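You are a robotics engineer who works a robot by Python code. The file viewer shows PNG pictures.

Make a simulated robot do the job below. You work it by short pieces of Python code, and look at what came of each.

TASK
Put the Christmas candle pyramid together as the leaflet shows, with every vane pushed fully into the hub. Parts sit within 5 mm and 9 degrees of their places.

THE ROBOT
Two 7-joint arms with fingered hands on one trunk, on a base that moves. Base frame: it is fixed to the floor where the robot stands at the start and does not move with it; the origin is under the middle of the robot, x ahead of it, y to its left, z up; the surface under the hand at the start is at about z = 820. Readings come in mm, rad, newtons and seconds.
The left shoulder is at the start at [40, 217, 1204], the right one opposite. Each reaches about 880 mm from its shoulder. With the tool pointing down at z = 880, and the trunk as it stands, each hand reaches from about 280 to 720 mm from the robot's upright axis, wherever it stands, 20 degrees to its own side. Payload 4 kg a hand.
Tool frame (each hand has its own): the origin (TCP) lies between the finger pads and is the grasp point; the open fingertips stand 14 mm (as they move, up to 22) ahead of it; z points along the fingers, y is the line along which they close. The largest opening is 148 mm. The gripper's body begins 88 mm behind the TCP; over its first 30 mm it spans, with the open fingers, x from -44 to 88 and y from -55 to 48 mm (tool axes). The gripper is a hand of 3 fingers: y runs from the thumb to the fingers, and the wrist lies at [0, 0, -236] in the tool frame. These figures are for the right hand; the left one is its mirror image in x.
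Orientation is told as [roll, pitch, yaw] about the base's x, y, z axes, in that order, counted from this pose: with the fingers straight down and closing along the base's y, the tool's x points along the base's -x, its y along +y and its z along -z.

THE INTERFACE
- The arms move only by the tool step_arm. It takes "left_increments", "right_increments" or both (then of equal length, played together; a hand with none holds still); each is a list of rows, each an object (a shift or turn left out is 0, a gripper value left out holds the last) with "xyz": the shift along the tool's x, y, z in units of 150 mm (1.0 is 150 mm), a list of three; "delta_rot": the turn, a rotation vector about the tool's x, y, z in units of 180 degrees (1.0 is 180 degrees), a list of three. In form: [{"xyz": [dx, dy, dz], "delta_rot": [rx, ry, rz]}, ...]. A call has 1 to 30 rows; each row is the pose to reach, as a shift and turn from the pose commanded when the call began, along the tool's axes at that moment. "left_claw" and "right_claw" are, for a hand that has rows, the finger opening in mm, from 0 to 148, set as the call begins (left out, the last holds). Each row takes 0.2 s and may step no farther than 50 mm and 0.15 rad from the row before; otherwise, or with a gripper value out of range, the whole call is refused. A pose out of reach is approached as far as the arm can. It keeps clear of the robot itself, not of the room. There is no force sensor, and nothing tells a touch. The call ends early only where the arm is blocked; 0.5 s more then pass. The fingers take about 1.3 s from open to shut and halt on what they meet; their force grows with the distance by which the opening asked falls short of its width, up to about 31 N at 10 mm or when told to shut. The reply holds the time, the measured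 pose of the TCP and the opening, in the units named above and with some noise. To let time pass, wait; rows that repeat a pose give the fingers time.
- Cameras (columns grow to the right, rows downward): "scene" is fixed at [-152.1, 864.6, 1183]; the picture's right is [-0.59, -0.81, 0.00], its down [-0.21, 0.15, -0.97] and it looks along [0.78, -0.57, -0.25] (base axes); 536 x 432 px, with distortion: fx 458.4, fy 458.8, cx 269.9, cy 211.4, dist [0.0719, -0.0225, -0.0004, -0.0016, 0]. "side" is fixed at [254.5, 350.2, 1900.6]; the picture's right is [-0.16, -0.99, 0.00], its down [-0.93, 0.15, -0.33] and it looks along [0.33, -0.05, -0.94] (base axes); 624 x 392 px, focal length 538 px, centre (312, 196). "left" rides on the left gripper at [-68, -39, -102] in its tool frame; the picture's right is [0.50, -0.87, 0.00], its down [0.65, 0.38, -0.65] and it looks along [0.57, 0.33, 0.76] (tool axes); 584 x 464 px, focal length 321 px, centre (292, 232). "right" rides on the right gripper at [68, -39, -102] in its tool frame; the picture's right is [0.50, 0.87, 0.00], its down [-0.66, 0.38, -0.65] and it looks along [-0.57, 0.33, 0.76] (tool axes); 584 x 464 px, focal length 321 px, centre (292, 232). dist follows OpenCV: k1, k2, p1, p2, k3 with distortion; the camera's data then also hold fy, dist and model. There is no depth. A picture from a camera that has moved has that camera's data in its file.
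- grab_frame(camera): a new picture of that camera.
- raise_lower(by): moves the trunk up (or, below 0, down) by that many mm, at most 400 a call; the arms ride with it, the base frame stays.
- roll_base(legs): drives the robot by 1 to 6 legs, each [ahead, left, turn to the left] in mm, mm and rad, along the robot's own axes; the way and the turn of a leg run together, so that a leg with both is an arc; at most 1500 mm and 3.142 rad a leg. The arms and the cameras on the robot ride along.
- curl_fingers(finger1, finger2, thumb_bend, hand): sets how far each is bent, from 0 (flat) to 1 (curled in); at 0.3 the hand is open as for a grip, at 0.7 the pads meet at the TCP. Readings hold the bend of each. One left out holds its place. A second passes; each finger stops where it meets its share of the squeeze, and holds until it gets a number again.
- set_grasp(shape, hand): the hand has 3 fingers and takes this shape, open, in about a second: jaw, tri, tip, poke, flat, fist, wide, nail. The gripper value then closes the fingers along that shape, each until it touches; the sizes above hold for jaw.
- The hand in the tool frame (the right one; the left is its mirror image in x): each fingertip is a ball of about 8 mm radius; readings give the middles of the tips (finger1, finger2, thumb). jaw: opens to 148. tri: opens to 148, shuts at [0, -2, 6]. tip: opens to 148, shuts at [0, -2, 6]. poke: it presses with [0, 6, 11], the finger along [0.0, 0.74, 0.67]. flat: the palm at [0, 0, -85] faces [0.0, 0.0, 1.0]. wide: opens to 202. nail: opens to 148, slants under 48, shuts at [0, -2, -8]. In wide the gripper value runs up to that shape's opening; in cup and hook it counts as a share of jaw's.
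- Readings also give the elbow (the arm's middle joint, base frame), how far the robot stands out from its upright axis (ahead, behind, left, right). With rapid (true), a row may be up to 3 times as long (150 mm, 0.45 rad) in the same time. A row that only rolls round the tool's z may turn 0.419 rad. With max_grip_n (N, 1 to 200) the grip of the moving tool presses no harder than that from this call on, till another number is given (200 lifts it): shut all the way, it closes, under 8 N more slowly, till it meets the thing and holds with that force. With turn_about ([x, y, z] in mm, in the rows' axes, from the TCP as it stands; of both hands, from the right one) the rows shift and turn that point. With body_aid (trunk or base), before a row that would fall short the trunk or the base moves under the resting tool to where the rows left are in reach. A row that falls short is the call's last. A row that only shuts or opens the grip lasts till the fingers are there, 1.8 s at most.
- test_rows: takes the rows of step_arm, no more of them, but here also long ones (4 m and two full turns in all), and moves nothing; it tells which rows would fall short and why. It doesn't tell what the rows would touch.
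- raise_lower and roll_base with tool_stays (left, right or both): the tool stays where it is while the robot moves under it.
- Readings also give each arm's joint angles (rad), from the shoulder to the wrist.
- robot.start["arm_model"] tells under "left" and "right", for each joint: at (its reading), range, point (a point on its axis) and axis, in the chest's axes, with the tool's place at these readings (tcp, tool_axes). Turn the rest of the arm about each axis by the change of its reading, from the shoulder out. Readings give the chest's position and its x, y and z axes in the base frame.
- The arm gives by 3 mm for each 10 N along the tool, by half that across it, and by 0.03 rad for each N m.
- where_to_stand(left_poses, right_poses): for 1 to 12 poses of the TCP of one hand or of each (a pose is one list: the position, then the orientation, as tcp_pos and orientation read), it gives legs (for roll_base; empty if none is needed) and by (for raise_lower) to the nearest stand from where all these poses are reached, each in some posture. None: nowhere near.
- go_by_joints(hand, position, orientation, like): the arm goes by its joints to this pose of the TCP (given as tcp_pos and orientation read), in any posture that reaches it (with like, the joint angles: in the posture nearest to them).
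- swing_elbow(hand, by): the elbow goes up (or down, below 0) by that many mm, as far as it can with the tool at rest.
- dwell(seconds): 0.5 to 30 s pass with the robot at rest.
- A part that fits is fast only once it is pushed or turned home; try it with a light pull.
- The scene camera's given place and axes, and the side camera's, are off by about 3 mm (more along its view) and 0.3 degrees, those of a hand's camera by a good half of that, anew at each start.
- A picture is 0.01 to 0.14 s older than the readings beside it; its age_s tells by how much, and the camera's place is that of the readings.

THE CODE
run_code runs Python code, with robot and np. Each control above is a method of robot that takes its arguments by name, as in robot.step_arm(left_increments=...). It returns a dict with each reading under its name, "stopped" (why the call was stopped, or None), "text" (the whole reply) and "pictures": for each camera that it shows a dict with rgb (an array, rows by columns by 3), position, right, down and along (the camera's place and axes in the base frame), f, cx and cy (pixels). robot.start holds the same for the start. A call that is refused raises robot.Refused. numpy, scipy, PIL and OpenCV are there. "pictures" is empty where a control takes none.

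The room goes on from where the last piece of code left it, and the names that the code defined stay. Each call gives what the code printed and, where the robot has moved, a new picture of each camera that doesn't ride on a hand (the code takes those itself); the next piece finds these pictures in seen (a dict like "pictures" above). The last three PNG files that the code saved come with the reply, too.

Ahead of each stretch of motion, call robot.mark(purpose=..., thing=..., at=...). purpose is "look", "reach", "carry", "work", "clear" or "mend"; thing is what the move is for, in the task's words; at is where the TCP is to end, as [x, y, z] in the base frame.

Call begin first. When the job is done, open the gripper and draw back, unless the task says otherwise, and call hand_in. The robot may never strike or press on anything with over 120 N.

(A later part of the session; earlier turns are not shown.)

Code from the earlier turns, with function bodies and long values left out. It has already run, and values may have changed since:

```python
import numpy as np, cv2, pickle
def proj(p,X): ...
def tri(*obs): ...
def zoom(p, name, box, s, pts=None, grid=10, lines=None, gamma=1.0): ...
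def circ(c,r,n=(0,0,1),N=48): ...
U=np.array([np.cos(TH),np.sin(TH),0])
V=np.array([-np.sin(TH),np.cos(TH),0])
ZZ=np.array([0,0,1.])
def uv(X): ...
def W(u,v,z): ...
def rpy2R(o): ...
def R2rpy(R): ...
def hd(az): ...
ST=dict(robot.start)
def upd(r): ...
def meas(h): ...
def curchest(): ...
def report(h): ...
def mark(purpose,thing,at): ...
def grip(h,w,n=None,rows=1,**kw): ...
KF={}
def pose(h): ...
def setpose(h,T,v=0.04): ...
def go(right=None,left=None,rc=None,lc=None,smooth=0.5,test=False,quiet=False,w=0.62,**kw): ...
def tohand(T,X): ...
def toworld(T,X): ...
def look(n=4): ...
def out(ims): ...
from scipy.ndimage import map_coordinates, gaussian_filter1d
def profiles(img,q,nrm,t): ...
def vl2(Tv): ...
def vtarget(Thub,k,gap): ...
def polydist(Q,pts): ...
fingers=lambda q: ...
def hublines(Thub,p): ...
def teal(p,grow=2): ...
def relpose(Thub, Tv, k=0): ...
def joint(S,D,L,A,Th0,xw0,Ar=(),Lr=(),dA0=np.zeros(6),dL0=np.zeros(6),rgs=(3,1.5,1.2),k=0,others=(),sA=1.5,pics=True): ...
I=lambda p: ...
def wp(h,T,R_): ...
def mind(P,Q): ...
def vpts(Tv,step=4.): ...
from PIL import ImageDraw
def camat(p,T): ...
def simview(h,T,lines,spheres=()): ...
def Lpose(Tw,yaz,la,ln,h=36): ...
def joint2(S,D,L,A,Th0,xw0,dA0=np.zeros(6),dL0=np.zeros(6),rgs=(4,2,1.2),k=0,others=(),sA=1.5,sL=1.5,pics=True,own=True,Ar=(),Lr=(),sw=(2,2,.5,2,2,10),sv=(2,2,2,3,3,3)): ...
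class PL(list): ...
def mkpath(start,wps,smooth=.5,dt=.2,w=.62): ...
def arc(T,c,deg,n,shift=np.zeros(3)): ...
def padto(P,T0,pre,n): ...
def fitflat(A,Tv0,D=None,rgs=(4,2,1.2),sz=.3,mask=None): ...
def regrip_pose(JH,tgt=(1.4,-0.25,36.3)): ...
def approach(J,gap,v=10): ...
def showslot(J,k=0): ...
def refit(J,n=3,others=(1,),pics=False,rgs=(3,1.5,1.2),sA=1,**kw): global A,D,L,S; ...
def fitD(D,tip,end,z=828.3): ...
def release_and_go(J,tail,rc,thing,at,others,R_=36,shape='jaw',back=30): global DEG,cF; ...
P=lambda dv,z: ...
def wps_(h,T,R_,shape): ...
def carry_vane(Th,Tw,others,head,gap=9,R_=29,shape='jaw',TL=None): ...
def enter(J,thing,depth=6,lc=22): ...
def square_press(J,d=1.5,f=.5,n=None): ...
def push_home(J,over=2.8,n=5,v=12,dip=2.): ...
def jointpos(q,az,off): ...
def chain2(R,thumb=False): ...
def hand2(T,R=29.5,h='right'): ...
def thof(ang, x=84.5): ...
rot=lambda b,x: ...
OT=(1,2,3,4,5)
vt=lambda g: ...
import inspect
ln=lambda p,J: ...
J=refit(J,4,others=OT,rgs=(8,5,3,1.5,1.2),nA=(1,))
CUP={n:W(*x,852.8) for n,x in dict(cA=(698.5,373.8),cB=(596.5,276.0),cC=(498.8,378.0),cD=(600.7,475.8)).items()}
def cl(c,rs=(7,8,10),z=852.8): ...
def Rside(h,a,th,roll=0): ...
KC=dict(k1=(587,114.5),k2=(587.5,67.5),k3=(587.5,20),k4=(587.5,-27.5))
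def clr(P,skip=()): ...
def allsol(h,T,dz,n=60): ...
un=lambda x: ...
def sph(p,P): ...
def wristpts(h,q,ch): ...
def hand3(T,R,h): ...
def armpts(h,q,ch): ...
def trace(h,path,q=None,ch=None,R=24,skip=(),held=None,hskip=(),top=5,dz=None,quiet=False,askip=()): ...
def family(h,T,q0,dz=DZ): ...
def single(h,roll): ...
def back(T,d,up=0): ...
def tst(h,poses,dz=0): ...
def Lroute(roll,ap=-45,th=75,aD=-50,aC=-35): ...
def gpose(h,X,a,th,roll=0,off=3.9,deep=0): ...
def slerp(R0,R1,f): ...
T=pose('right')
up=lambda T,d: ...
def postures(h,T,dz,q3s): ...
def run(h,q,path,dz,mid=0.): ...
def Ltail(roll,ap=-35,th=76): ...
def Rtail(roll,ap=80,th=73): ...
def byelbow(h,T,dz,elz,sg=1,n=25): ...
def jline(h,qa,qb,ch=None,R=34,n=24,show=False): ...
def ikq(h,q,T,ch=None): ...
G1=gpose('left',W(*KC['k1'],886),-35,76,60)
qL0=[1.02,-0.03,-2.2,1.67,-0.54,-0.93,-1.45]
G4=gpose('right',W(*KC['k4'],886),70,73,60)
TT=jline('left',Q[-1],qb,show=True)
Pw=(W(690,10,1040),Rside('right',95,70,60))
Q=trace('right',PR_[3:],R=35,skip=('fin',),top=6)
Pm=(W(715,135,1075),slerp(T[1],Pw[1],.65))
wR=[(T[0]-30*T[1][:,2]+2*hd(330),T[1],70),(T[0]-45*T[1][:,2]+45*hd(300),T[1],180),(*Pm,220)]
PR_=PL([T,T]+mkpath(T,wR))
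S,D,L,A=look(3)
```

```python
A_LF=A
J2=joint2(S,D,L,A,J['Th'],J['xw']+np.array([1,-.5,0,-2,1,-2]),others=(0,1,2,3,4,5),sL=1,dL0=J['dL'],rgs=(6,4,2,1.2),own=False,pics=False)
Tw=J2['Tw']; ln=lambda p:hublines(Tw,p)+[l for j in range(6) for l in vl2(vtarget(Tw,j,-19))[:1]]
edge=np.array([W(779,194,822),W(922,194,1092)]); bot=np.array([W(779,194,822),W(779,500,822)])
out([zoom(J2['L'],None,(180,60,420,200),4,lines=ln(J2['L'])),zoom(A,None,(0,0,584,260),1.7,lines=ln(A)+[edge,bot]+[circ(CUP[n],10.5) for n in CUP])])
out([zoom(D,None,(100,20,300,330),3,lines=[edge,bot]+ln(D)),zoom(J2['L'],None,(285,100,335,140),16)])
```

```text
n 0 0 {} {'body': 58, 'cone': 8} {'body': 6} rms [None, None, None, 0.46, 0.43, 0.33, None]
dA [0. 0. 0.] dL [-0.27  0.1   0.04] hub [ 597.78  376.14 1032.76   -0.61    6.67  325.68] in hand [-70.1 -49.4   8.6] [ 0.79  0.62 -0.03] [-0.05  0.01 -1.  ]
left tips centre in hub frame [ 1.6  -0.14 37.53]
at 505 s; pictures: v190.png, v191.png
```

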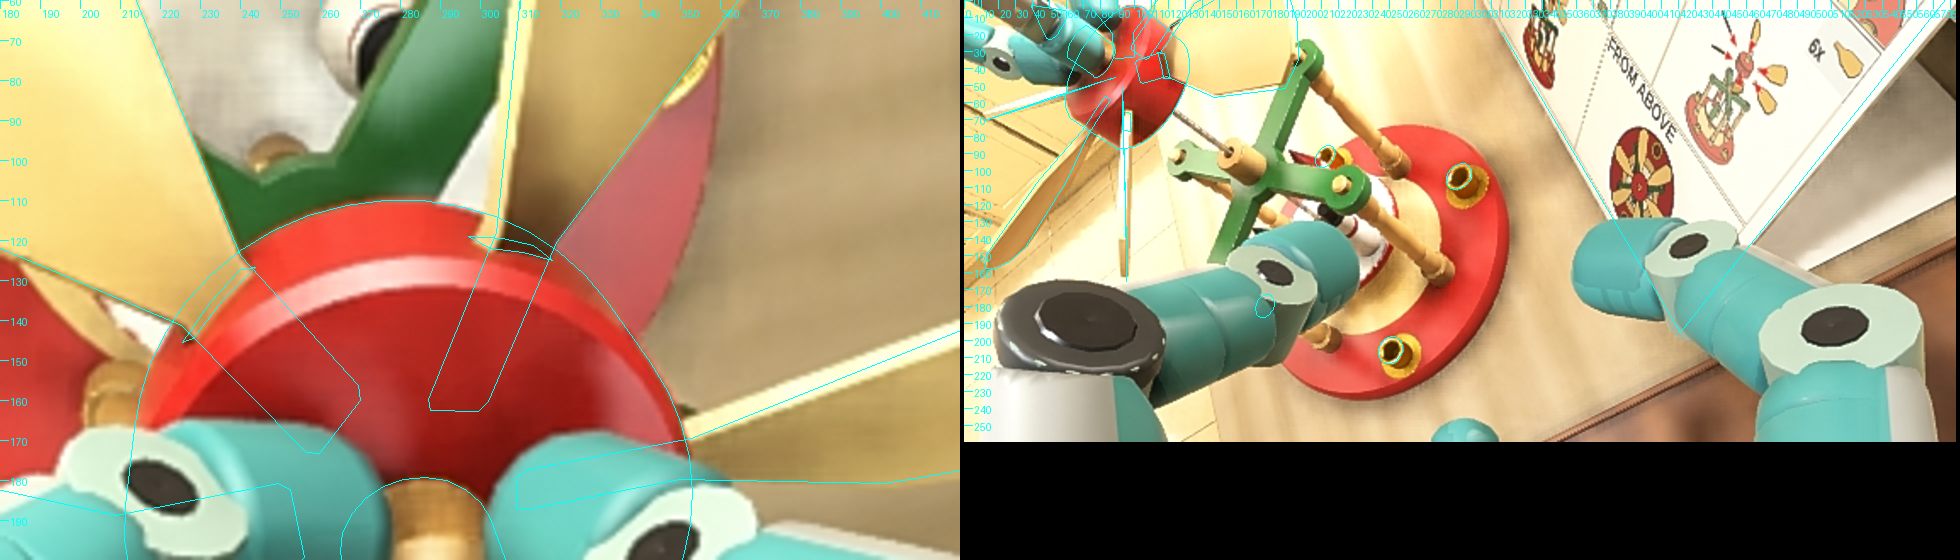

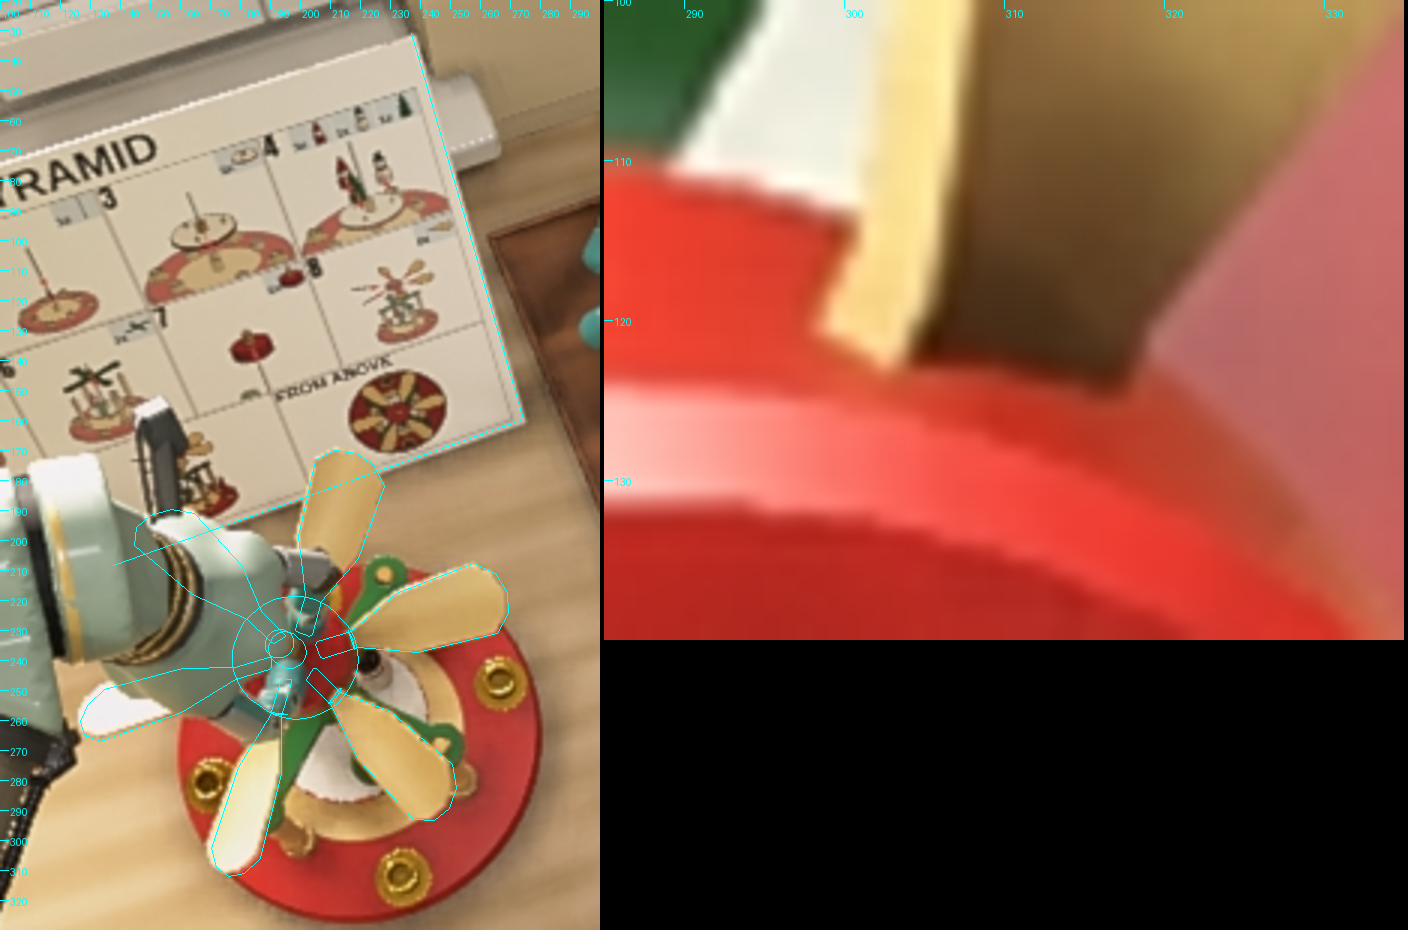

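```python
mark('reach','candle',Pw[0])
r=robot.swing_elbow(hand='right',by=-165); upd(r); print(r['text'][:200]); report('right')
print(uv(meas('right')[0]) if isinstance(meas('right'),tuple) else meas('right'), uv(pose('right')[0]))
```

```text
time: 506.8
left_tcp_pos: [503.6, 498.0, 1075.6]
left_orientation: [-0.231, 0.007, 0.526]
left_width: 15.9
left_shape: jaw
left_bend: [0.67, 0.66, 0.66]
left_fingertips: [[-12.7, 7.6, 4.8], [13.8, 8.1
right uv [ 713.9   136.27 1074.86] xyz [ 668.48  285.23 1074.86] z [ 0.07  0.84 -0.54] y [ 0.45 -0.51 -0.73] w 56.0 q [ 0.05  1.01  0.22  1.86 -1.82  1.41 -1.66] el [ 476. -217. 1114.] t 506.8
[ 713.36  136.06 1074.9 ] [ 713.9   136.27 1074.86]
at 507 s; pictures: scene, side
```

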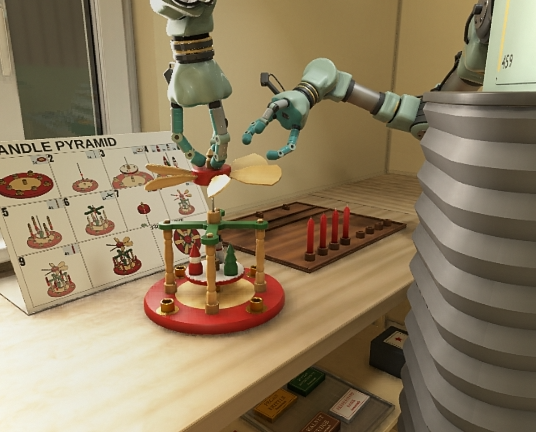

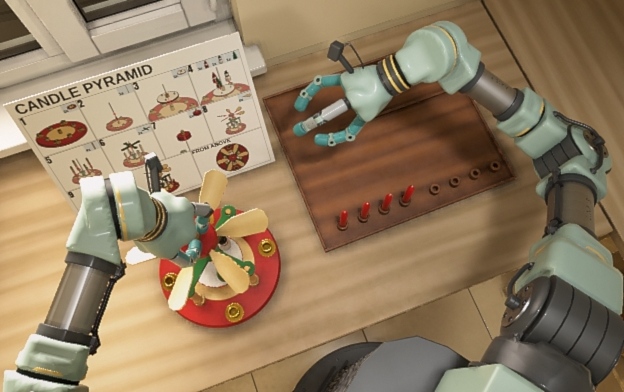

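```python
setpose('left',J2['L']['T'],0.1); TL=pose('left'); T=pose('right')
wL=[(TL[0]+32*un(ZZ+Tw[1][:,2]),TL[1],70),(W(575,350,1148),TL[1],180),(W(490,230,1150),TL[1],220)]
PLp=[TL]*2+mkpath(TL,wL); PRp=mkpath(T,[(*Pw,130)]); n=max(len(PLp),len(PRp))
Q=trace('right',PRp,R=36); print(Q[-1].round(2),'hands',min(mind(hand3(a,36,'right'),hand3(b,34,'left'))[0] for a,b in zip(padto(PRp,T,0,n),padto(PLp,TL,0,n))))
mark('clear','hub',wL[-1][0])
go(left=padto(PLp,TL,0,n),right=padto(PRp,T,0,n),lc=52)
S,D,L,A=look(3); out([I(L),I(A)])
```

```text
right 8 clear: [('hand:k4', 99, 7), ('hand:k3', 105, 7), ('hand:vanes', 112, 0), ('hand:k2', 120, 5), ('hand:k1', 136, 3)] 
    q [-0.28  1.03  0.45  1.46 -1.41  1.69 -2.49] el [ 435. -263. 1121.] err 0.0 min j5-7 [-1.79  1.4  -2.49] max [-1.41  1.69 -1.68]
[-0.28  1.03  0.45  1.46 -1.41  1.69 -2.49] hands 181.2
right uv [ 691.1    11.26 1040.44] xyz [ 672.83  158.23 1040.44] z [-0.07  0.94 -0.35] y [ 0.52 -0.26 -0.81] w 56.0 q [-0.27  1.    0.5   1.48 -1.48  1.73 -2.46] el [ 428. -257. 1112.] t 509.6
  raw miss [1.17 1.34 0.47] rot deg [-0.26 -0.12 -0.44] rows 12
left uv [ 490.    228.54 1148.65] xyz [ 430.07  327.68 1148.65] z [ 0.06 -0.22 -0.97] y [-0.3   0.93 -0.23] w 52.0 q [ 1.68 -0.07 -1.42  1.74 -1.97  1.76 -0.57] el [ 349.  530. 1346.] t 509.6
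  raw miss [ 0.   -1.55 -1.43] rot deg [ 0.04 -0.02  0.08] rows 12
at 510 s; pictures: scene, side, v192.png
```

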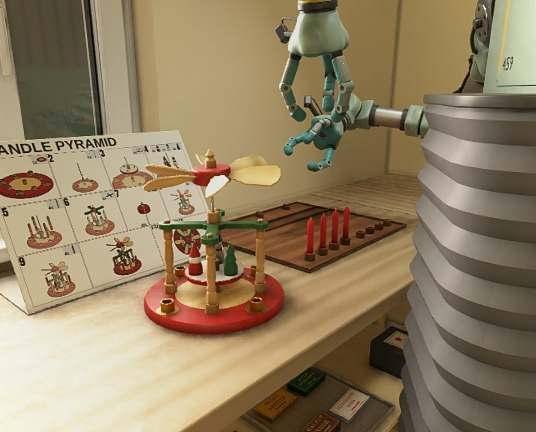

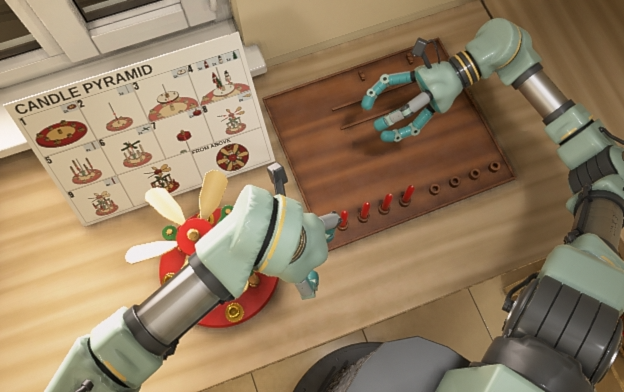

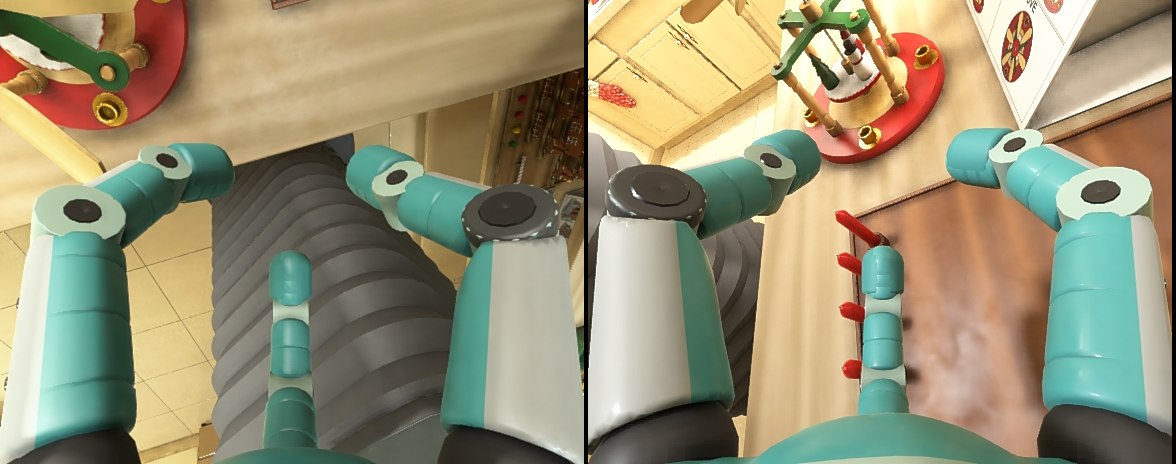

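```python
P1=back(G1,45,150); qa=np.array(ST['left_joint angles']); qb=ikq('left',qL0,P1); TT=jline('left',qa,qb,show=True)
print(qb.round(2),'hands',min(mind(hand3(pose('right'),36,'right'),hand3(t,34,'left'))[0] for t in TT))
o=R2rpy(P1[1]); print(o,np.abs(rpy2R(o)-P1[1]).max())
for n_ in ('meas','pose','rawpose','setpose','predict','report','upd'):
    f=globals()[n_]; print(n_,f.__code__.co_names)
```

```text
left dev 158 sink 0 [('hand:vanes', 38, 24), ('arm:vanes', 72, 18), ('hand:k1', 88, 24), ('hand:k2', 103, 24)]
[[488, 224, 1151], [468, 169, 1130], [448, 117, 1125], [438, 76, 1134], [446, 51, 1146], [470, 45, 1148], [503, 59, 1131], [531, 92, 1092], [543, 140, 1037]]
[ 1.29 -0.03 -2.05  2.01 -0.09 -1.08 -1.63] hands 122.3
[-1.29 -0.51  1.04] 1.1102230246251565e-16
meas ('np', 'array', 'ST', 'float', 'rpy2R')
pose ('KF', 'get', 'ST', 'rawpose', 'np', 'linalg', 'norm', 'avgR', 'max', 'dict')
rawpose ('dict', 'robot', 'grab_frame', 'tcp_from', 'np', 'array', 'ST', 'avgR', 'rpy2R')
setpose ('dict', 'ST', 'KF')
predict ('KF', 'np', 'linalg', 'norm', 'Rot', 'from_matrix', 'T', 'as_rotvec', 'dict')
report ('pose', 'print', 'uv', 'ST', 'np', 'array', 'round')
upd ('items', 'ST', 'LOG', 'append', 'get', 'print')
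at 510 s; pictures: none, as the robot has not moved
```

```python
mark('reach','first candle',G1[0])
r=robot.go_by_joints(hand='left',position=[float(x) for x in P1[0]],orientation=[float(x) for x in R2rpy(P1[1])],like=[float(x) for x in qb]); upd(r); KF.pop('left',None); report('left'); print(r['stopped'],ST['chest position'])
S,D,L,A=look(3); out([I(L),I(A)])
```

```text
left uv [ 542.88  139.89 1036.04] xyz [ 500.61  252.32 1036.04] z [ 0.79 -0.56 -0.24] y [ 0.12  0.53 -0.84] w 52.1 q [ 1.29 -0.04 -2.05  2.02 -0.07 -1.1  -1.64] el [ 328.  534. 1184.] t 514.2
None [78.4, 190.8, 1298.1]
at 514 s; pictures: scene, side, v193.png
```

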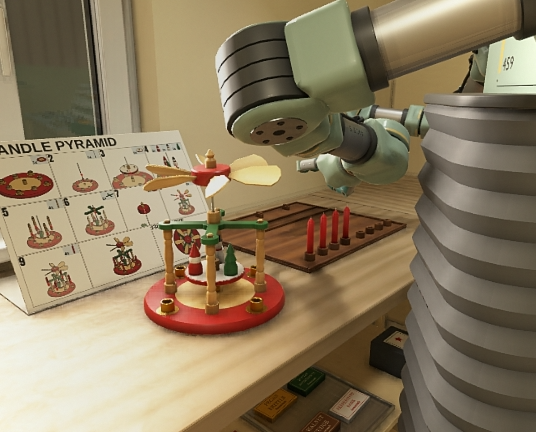

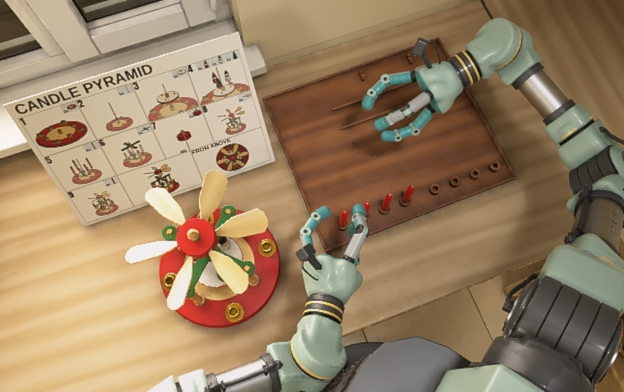

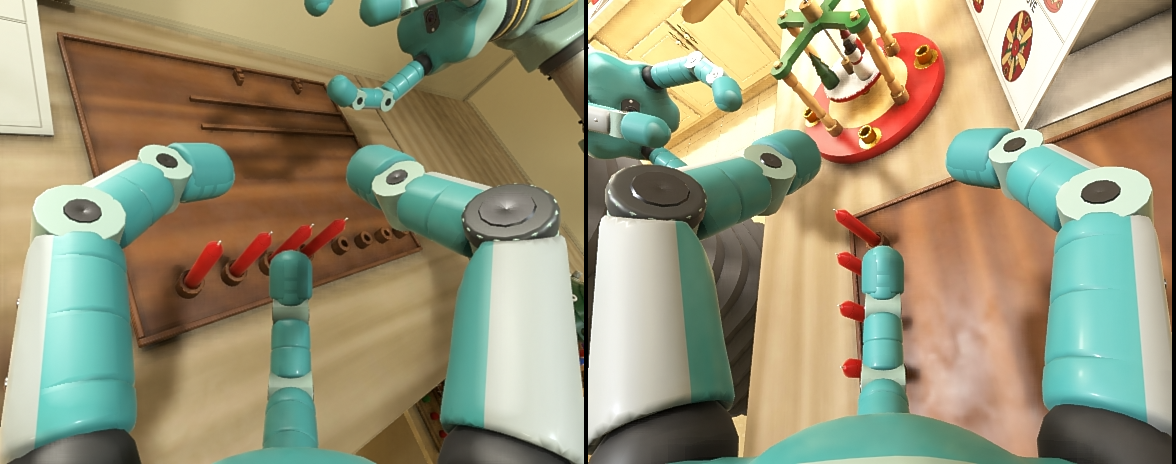

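```python
P1b,tail=Ltail(60); print(tst('left',[back(G1,32,15)]+tail)[:400])
def kl(b,d=ZZ,p=None,L0=84.5):
    b=np.array(b,float); o=[circ(b,7,d),circ(b+L0*d,7,d),np.array([b+(L0+8)*d,b+(L0+13)*d])]
    if p is not None:
        n=un(np.cross(d,p['position']-b)); o+=[np.array([b+s*7*n,b+L0*d+s*7*n]) for s in(1,-1)]
    return o
lk=lambda p:[l for k in KC for l in kl(W(*KC[k],826.5),p=p)+[circ(W(*KC[k],841.5),12)]]
out([zoom(L,None,(165,205,365,305),5,lines=lk(L)),zoom(A,None,(230,195,330,390),3.5,lines=lk(A))])
```

```text
every row is in reach
left fingertips at the last pose, as now bent (base frame): [[372.0, 523.0, 899.0], [346.0, 479.0, 871.0], [359.0, 474.0, 928.0]]
at 514 s; pictures: scene, side, v194.png
```

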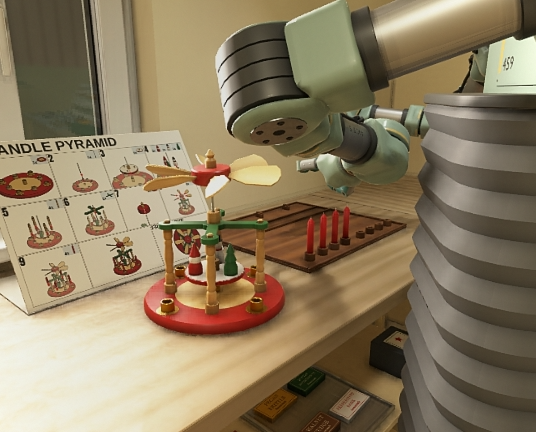

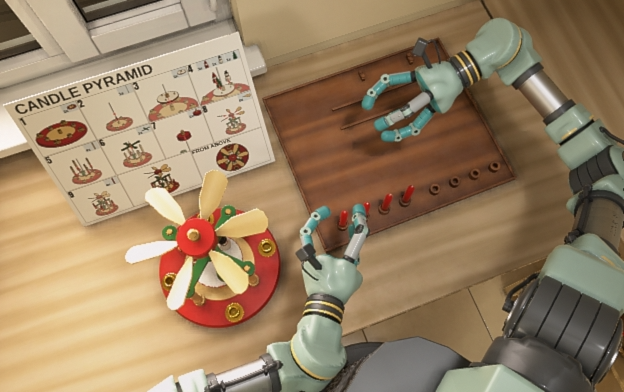

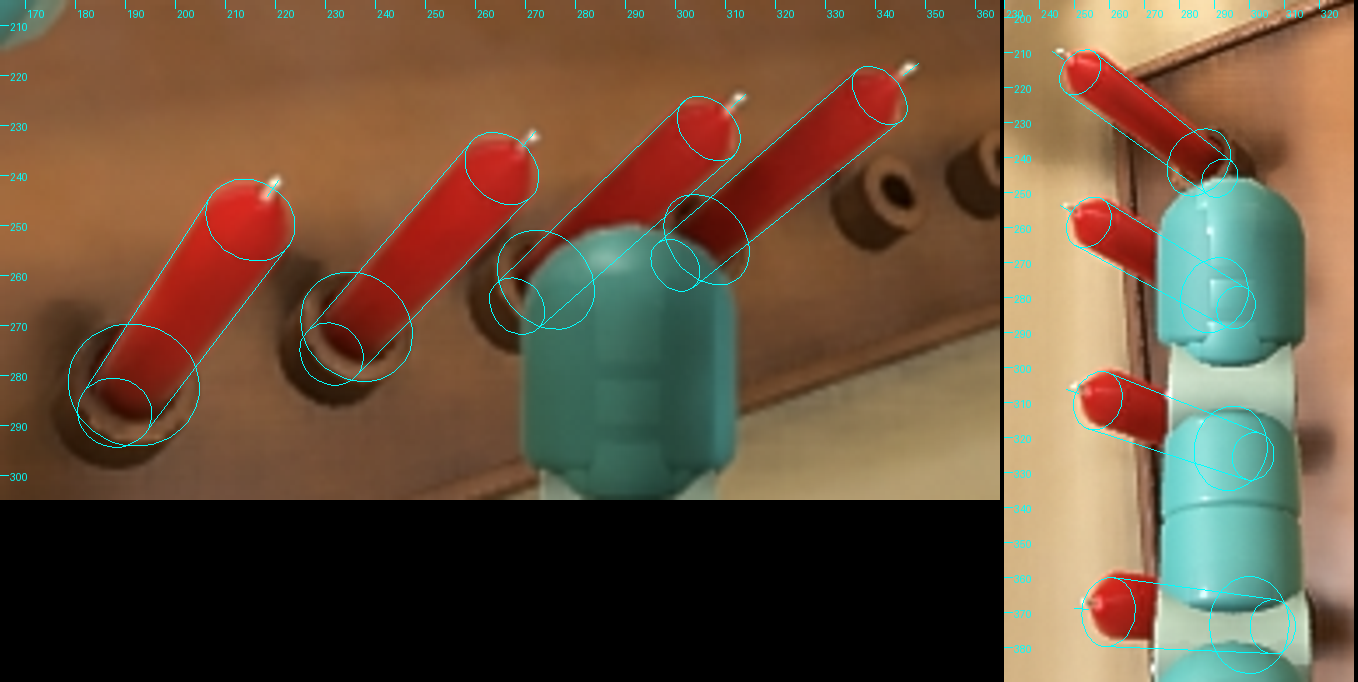

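```python
L_hi,A_hi=L,A
G1=gpose('left',W(*KC['k1'],886),-35,76,60); P=mkpath(pose('left'),[(*back(G1,34,50),150),(*back(G1,20,5),70)]); trace('left',P,R=34,top=6)
go(left=PL(P)); S,D,L,A=look(4); out([zoom(L,None,(150,100,430,330),3.5,lines=lk(L)),zoom(A,None,(150,130,330,300),5,lines=lk(A))]); print(ST['left_fingertips'])
```

```text
left 10 clear: [('hand:k1', 9, 9), ('hand:table', 14, 9), ('hand:hk1', 21, 9), ('hand:k2', 28, 9), ('hand:vanes', 39, 0), ('hand:hk2', 41, 9)] 
    q [ 0.84 -0.02 -1.94  1.53 -0.59 -0.66 -1.76] el [ 261.  491. 1050.] err 0.0 min j5-7 [-0.59 -1.06 -1.76] max [-0.1  -0.66 -1.66]
left uv [563.88 125.24 894.3 ] xyz [524.26 242.49 894.3 ] z [ 0.79 -0.56 -0.24] y [ 0.12  0.53 -0.84] w 52.1 q [ 0.99 -0.09 -2.15  1.54 -0.55 -0.84 -1.49] el [ 297.  493. 1087.] t 517.4
  raw miss [ 0.3  -0.97  2.04] rot deg [ 0.05 -0.05 -0.03] rows 10
[[-29.4, 17.6, 6.1], [28.5, 17.4, 5.6], [-0.4, -33.4, 6.3]]
at 517 s; pictures: scene, side, v195.png
```

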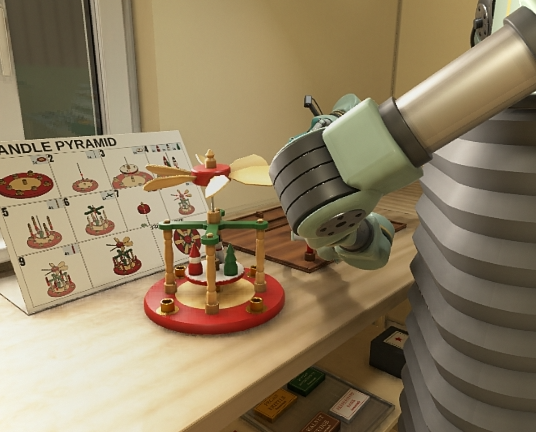

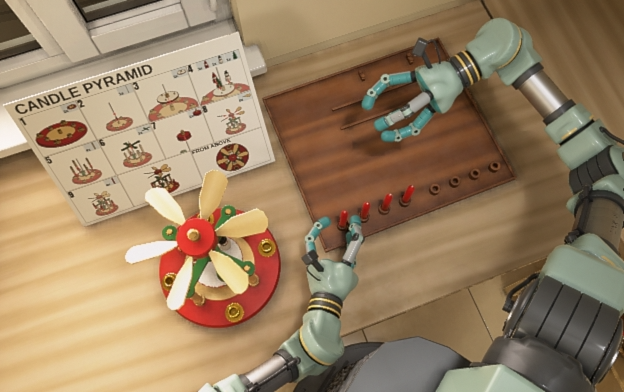

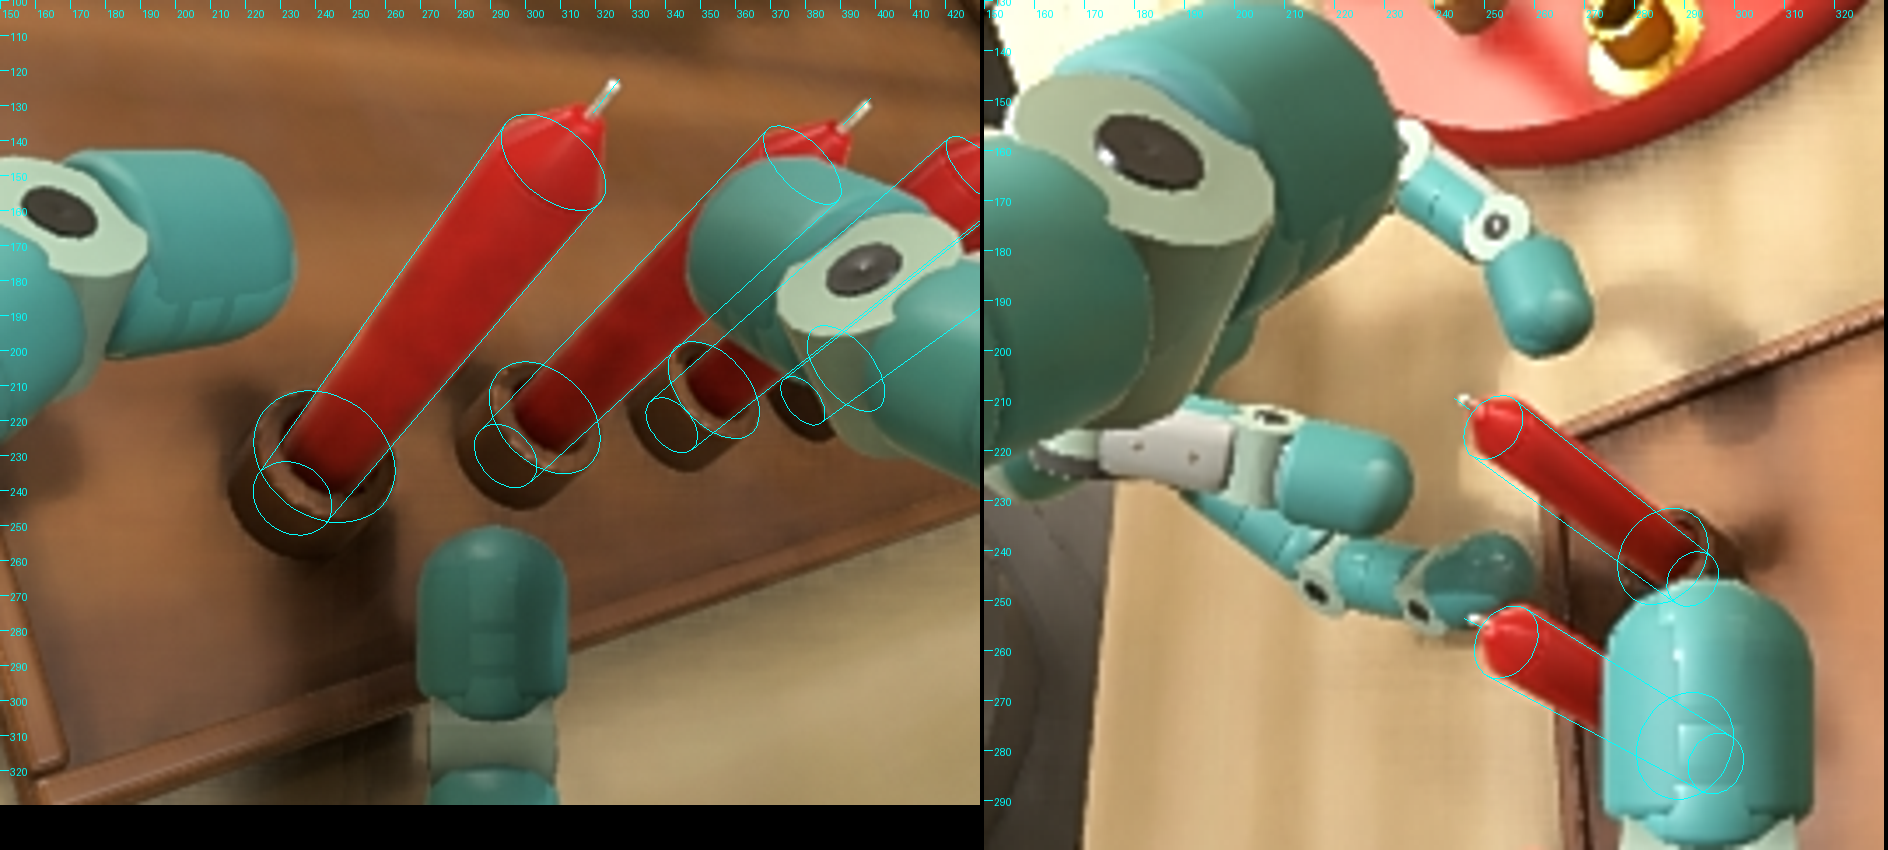

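```python
L_pre=L
G1=gpose('left',W(*KC['k1'],886),-35,76,60,off=5)
go(left=[(*G1,45)],smooth=.3)
grip('left',17,4); print(ST['left_width'],ST['left_fingertips'],ST['left_bend'])
S,D,L,A=look(4); out([zoom(L,None,(180,100,400,330),4,lines=lk(L)[:6]),zoom(A,None,(190,170,330,290),7,lines=lk(A)[:6])])
```

```text
left uv [579.24 114.41 888.33] xyz [541.57 235.18 888.33] z [ 0.79 -0.56 -0.24] y [ 0.11  0.53 -0.84] w 52.1 q [ 0.98 -0.14 -2.14  1.46 -0.57 -0.79 -1.46] el [ 300.  475. 1086.] t 518.6
  raw miss [-0.22  1.17  1.55] rot deg [-0.24  0.34 -0.04] rows 4
left width 23.5 tips [[-15.0, 8.7, 5.0], [14.8, 7.9, 3.6], [0.2, -17.4, 4.8]] bend [0.65, 0.66, 0.64] t 520.0
23.5 [[-15.0, 8.7, 5.0], [14.8, 7.9, 3.6], [0.2, -17.4, 4.8]] [0.65, 0.66, 0.64]
at 520 s; pictures: scene, side, v196.png
```

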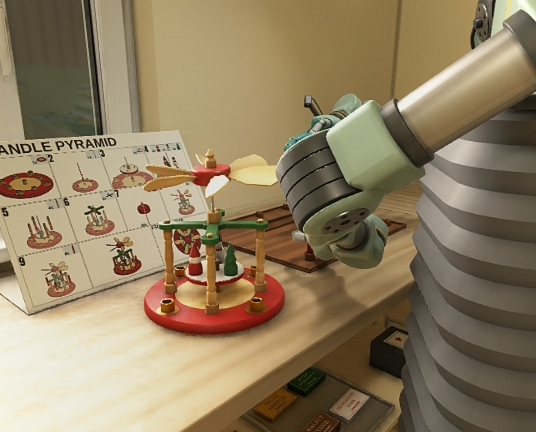

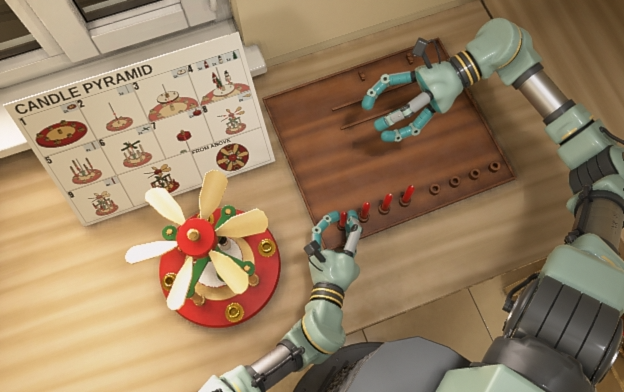

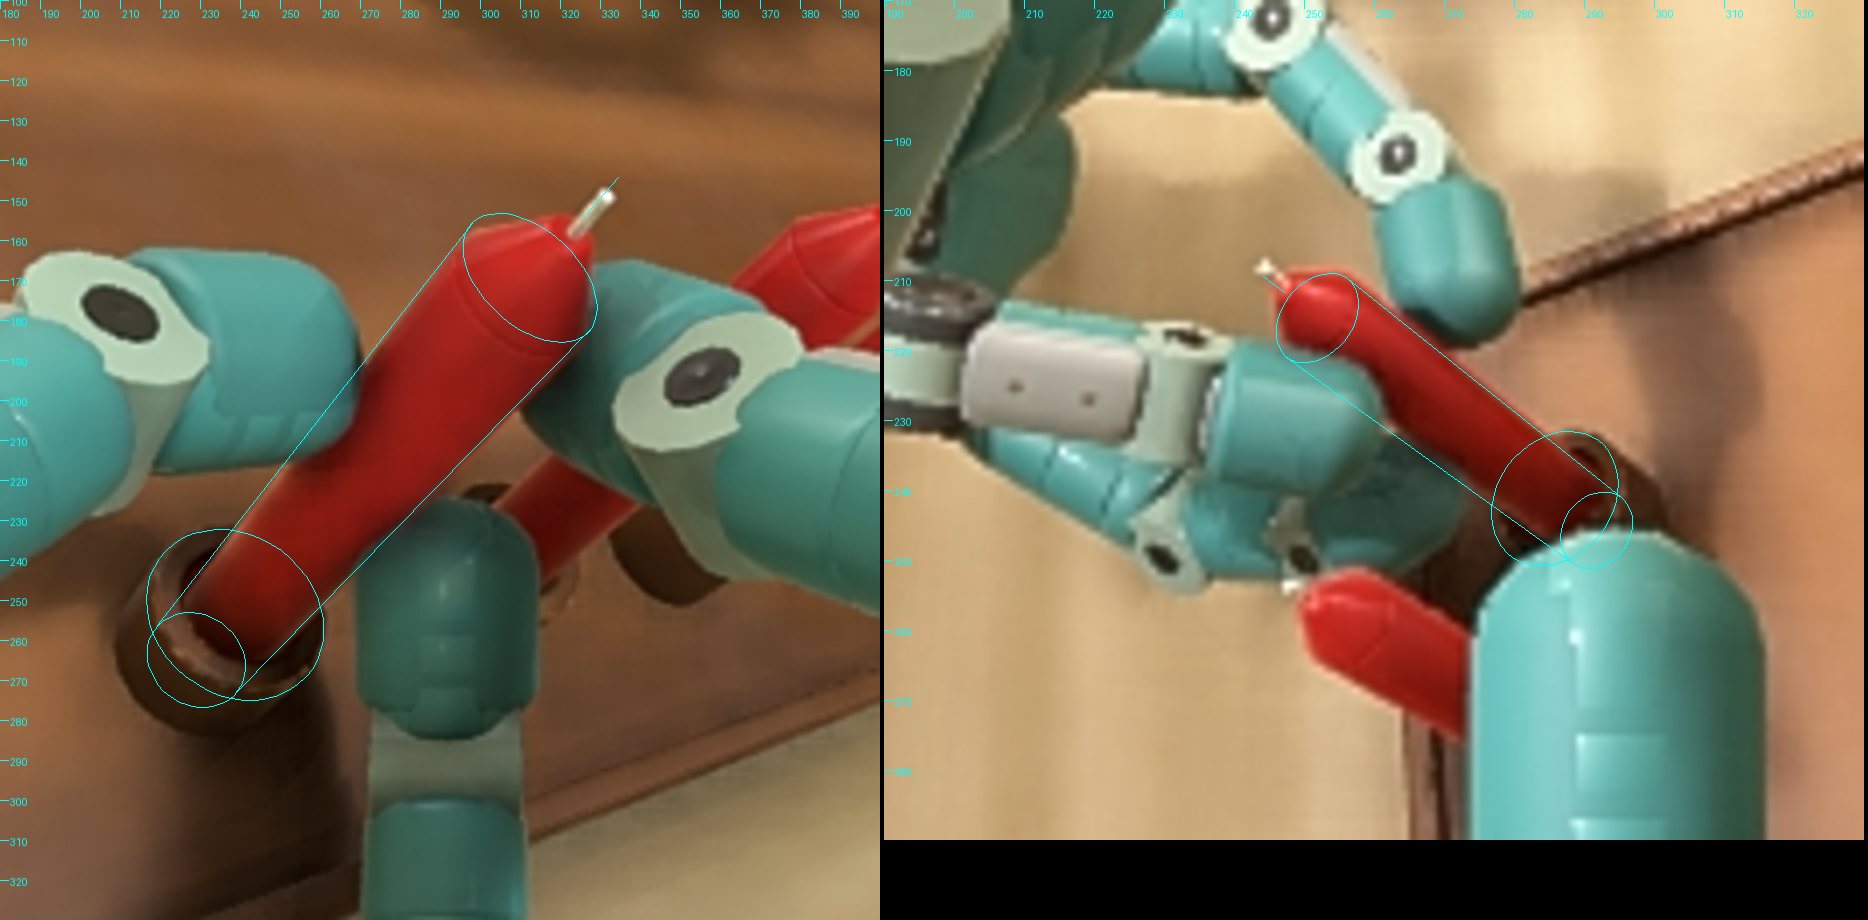

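```python
L_gr=L
GD=gpose('left',np.r_[CUP['cD'][:2],899],-50,76,60,off=5)
mark('carry','first candle',GD[0])
T=pose('left'); go(left=[(*up(T,18),35),(*up(T,34),60)],smooth=.3); print(ST['left_width'],ST['left_fingertips'])
S,D,L,A=look(4); Kh=tohand(L_gr['T'],[W(*KC['k1'],826.5),W(*KC['k1'],926.5)]); Kw=toworld(L['T'],Kh); lk2=lambda p:kl(Kw[0],un(Kw[1]-Kw[0]),p)
out([zoom(L,None,(190,130,350,300),6,lines=lk2(L)),zoom(A,None,(210,170,310,260),9,lines=lk2(A))])
```

```text
left uv [579.03 114.41 921.9 ] xyz [541.37 235.14 921.9 ] z [ 0.79 -0.56 -0.24] y [ 0.11  0.53 -0.84] w 22.0 q [ 1.04 -0.13 -2.12  1.57 -0.44 -0.84 -1.53] el [ 312.  485. 1104.] t 521.6
  raw miss [-0.35 -0.37 -1.39] rot deg [-0.11  0.12  0.02] rows 6
22.0 [[-15.3, 8.6, 4.9], [11.6, 8.0, 3.3], [0.2, -17.4, 4.8]]
at 522 s; pictures: scene, side, v197.png
```

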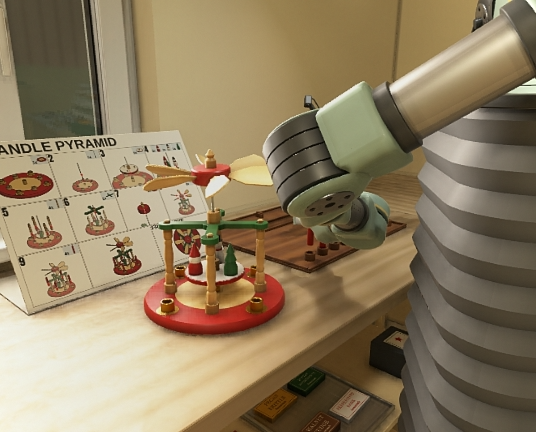

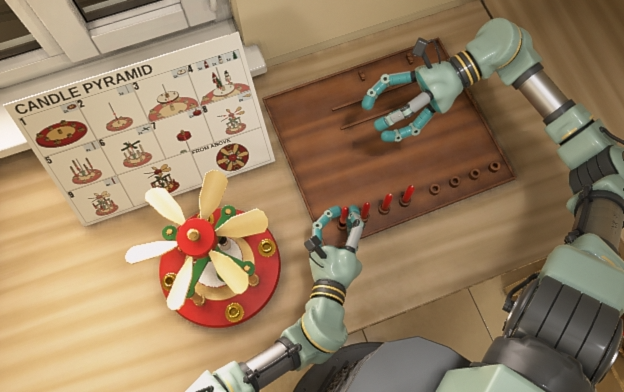

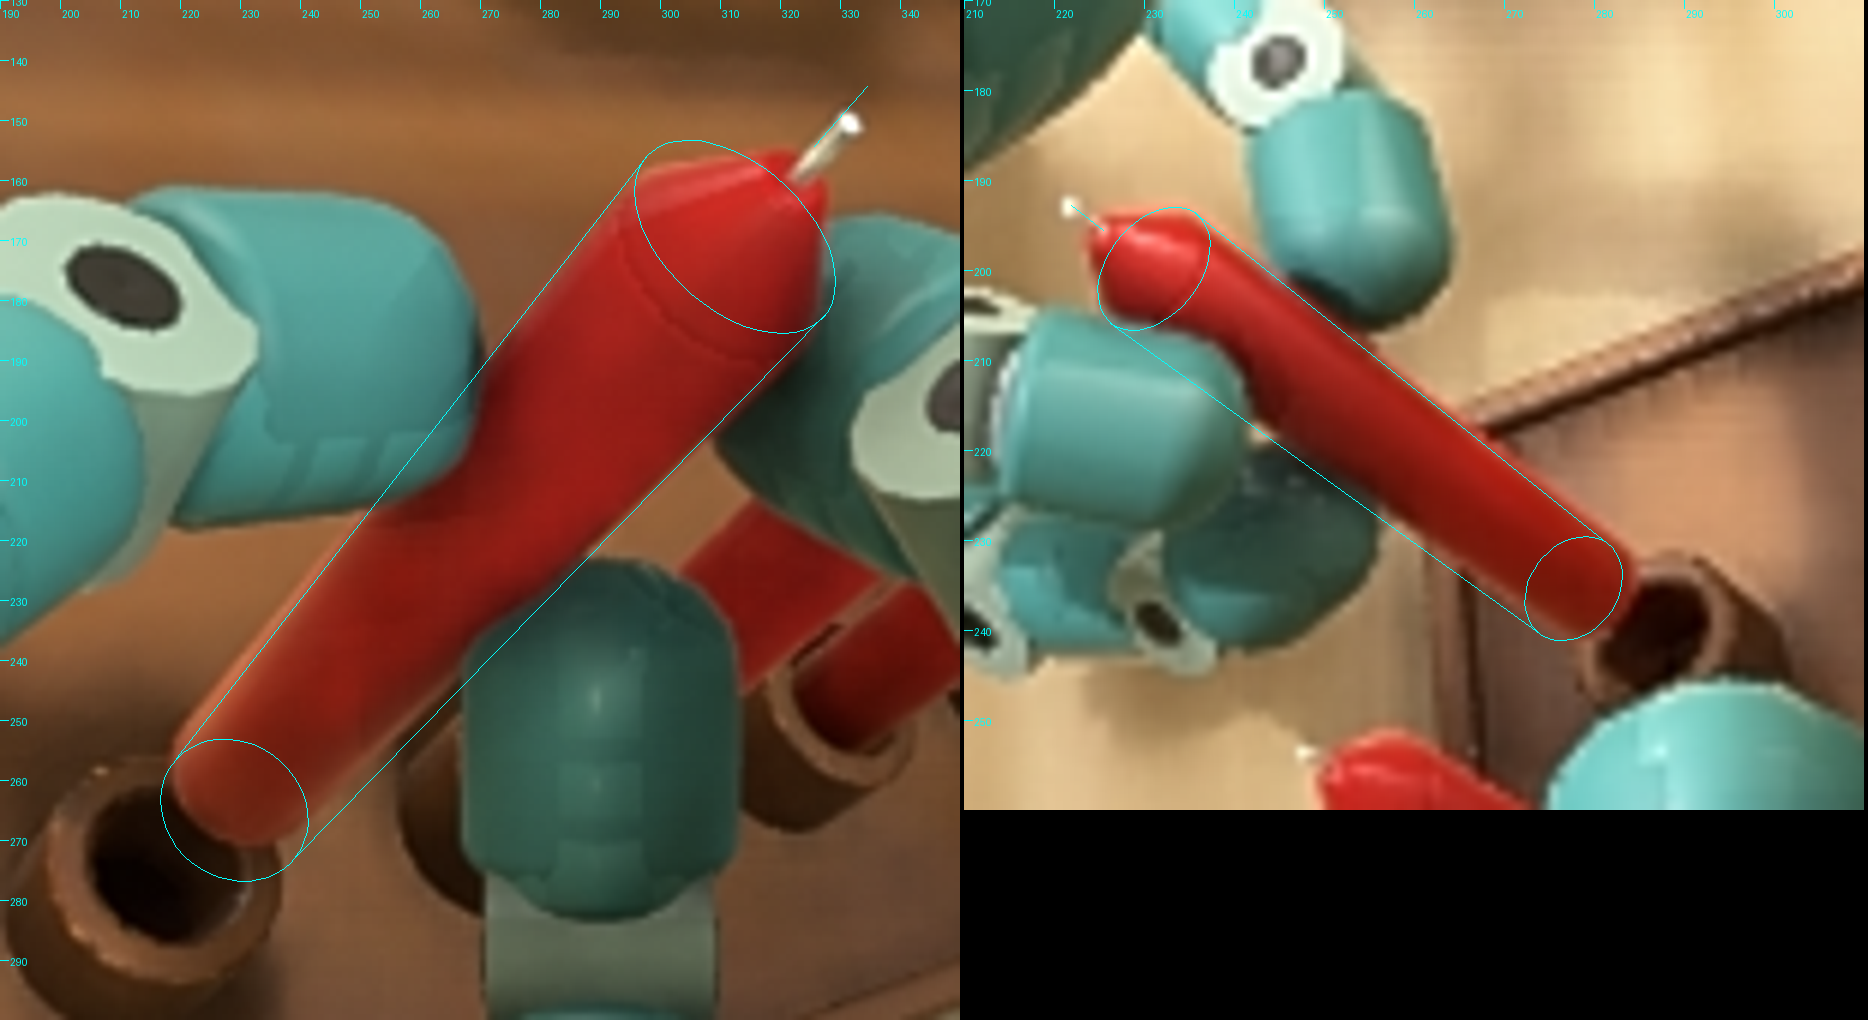

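```python
CP=dict(r=6.9,rb=6.0,hb=1.2,Lc=82.5,Lt=91.5,rt=1.7,Lw=96.5)
def kcirc(K,C=None):
    C=C or CP; b,d=K; return np.vstack([circ(b,C['rb'],d,40),circ(b+C['hb']*d,C['r'],d,40),circ(b+C['Lc']*d,C['r'],d,40),circ(b+C['Lt']*d,C['rt'],d,12)])
def khull(p,K,C=None):
    X=kcirc(K,C); Q=proj(p,X); h=cv2.convexHull(Q.astype(np.float32),returnPoints=False)[:,0]; return X[h],Q[h]
def klines(p,K,C=None):
    C=C or CP; X=khull(p,K,C)[0]; return [np.r_[X,X[:1]],np.array([K[0]+C['Lt']*K[1],K[0]+C['Lw']*K[1]]),circ(K[0]+C['Lc']*K[1],C['r'],K[1])]
def kedges(p,K,rg=3,step=2.5,block=None,minmag=5,smin=-9,smax=200,C=None):
    X,Q=khull(p,K,C); cen=Q.mean(0); rgb=p['rgb'].astype(float); tl=teal(p,2); o=[]
    Qc=np.r_[Q,Q[:1]]; Xc=np.r_[X,X[:1]]; cs=np.r_[0,np.cumsum(np.linalg.norm(np.diff(Qc,axis=0),axis=1))]; t=np.arange(0,cs[-1],step)
    f=lambda t,A_:np.c_[tuple(np.interp(t%cs[-1],cs,A_[:,i]) for i in range(A_.shape[1]))]
    q=f(t,Qc); s=(f(t,Xc)-K[0])@K[1]; tg=f(t+.7,Qc)-f(t-.7,Qc); nr=np.c_[tg[:,1],-tg[:,0]]; nr/=np.linalg.norm(nr,axis=1)[:,None]; nr*=np.sign(((q-cen)*nr).sum(1))[:,None]
    tt=np.arange(-rg-3,rg+3.01,.25); PR=np.stack([profiles(rgb[...,c],q,nr,tt) for c in range(3)],-1); G=gaussian_filter1d(PR,2.,axis=1,order=1)*4
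    g=np.sqrt(G[...,0]**2*.5+G[...,1]**2+G[...,2]**2*.5)
    for k in range(len(q)):
        if not(smin<s[k]<smax): continue
        m=np.where(np.abs(tt)<=rg,g[k],-1).argmax(); a,b,c=g[k,m-1:m+2]
        if b<minmag or b<a or b<c: continue
        ci=PR[k,max(m-10,0)]; x=q[k]+(tt[m]+.125*(a-c)/(a-2*b+c-1e-9))*nr[k]
        if ci[1]>.55*ci[0] or tl(np.array([x,x+nr[k]]))[:].any() or (block is not None and block(x)): continue
        o.append(x)
    return np.array(o).reshape(-1,2)
def kres(p,K,E,sig=.35,C=None): return polydist(khull(p,K,C)[1],E)/sig/np.sqrt(max(1,len(E)/25)) if len(E) else np.zeros(0)
def kpert(K,x):
    e1=un(np.cross(K[1],U+.3*V if abs(K[1]@U)<.8 else V)); e2=np.cross(K[1],e1); d=un(K[1]+np.radians(x[3])*e1+np.radians(x[4])*e2); return (K[0]+60*K[1]+np.array(x[:3])-60*d,d)
def dots(im,box,s,E,col=(255,255,0)):
    d=ImageDraw.Draw(im)
    for x,y in E: X_,Y_=(x-box[0])*s,(y-box[1])*s; d.ellipse([X_-1.5,Y_-1.5,X_+1.5,Y_+1.5],fill=col)
    return im
def wick(p,K,rg=5,C=None):
    q=proj(p,K[0]+(C or CP)['Lw']*K[1])[0]; x0,y0=(q-rg).astype(int); w=p['rgb'][y0:y0+2*rg+1,x0:x0+2*rg+1].astype(float); m=w[...,2]; m=np.maximum(m-(m.max()*.72+np.median(m)*.28),0)
    Y,X=np.mgrid[:m.shape[0],:m.shape[1]]; return np.array([x0+.5+(X*m).sum()/m.sum(),y0+.5+(Y*m).sum()/m.sum()])
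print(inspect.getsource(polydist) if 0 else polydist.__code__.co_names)
K=(Kw[0]+1.0*hd(-35)+1.5*ZZ,un(Kw[1]-Kw[0]-3*hd(-35)))
# right camera's pose is tied to the left one's through the second candle's wick and the first candle's wick before the grasp
w_pre=[wick(L_pre,(W(*KC[k],827),ZZ)) for k in('k1','k2')]; w_hi=[wick(L_hi,(W(*KC[k],827),ZZ),3) for k in KC]; wA=[wick(A_hi,(W(*KC[k],827),ZZ),3) for k in KC]; print(np.round(w_pre,1),np.round(w_hi,1),np.round(wA,1))
for k,a,b in zip(KC,w_hi,wA): print(k,[uv(x).round(1) if np.size(x)==3 else x for x in (lambda r:r if isinstance(r,tuple) else (r,))(tri((L_hi,a),(A_hi,b)))])
EL=kedges(L,K,4); EA=kedges(A,K,3); bl,ba=(205,135,345,285),(210,180,300,255)
out([dots(zoom(L,None,bl,6,lines=klines(L,K)),bl,6,EL),dots(zoom(A,None,ba,11,lines=klines(A,K)),ba,11,EA)])
```

```text
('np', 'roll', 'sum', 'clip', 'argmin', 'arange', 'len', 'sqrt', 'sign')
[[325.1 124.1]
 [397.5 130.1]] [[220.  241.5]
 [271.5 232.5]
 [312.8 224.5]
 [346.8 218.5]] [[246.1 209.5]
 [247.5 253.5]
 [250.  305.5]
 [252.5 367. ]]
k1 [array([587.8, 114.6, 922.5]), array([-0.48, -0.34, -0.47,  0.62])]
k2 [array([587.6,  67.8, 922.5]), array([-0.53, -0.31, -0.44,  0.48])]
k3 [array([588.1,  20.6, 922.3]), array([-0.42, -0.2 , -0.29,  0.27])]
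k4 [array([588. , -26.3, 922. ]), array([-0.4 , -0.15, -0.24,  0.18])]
at 522 s; pictures: v198.png
```

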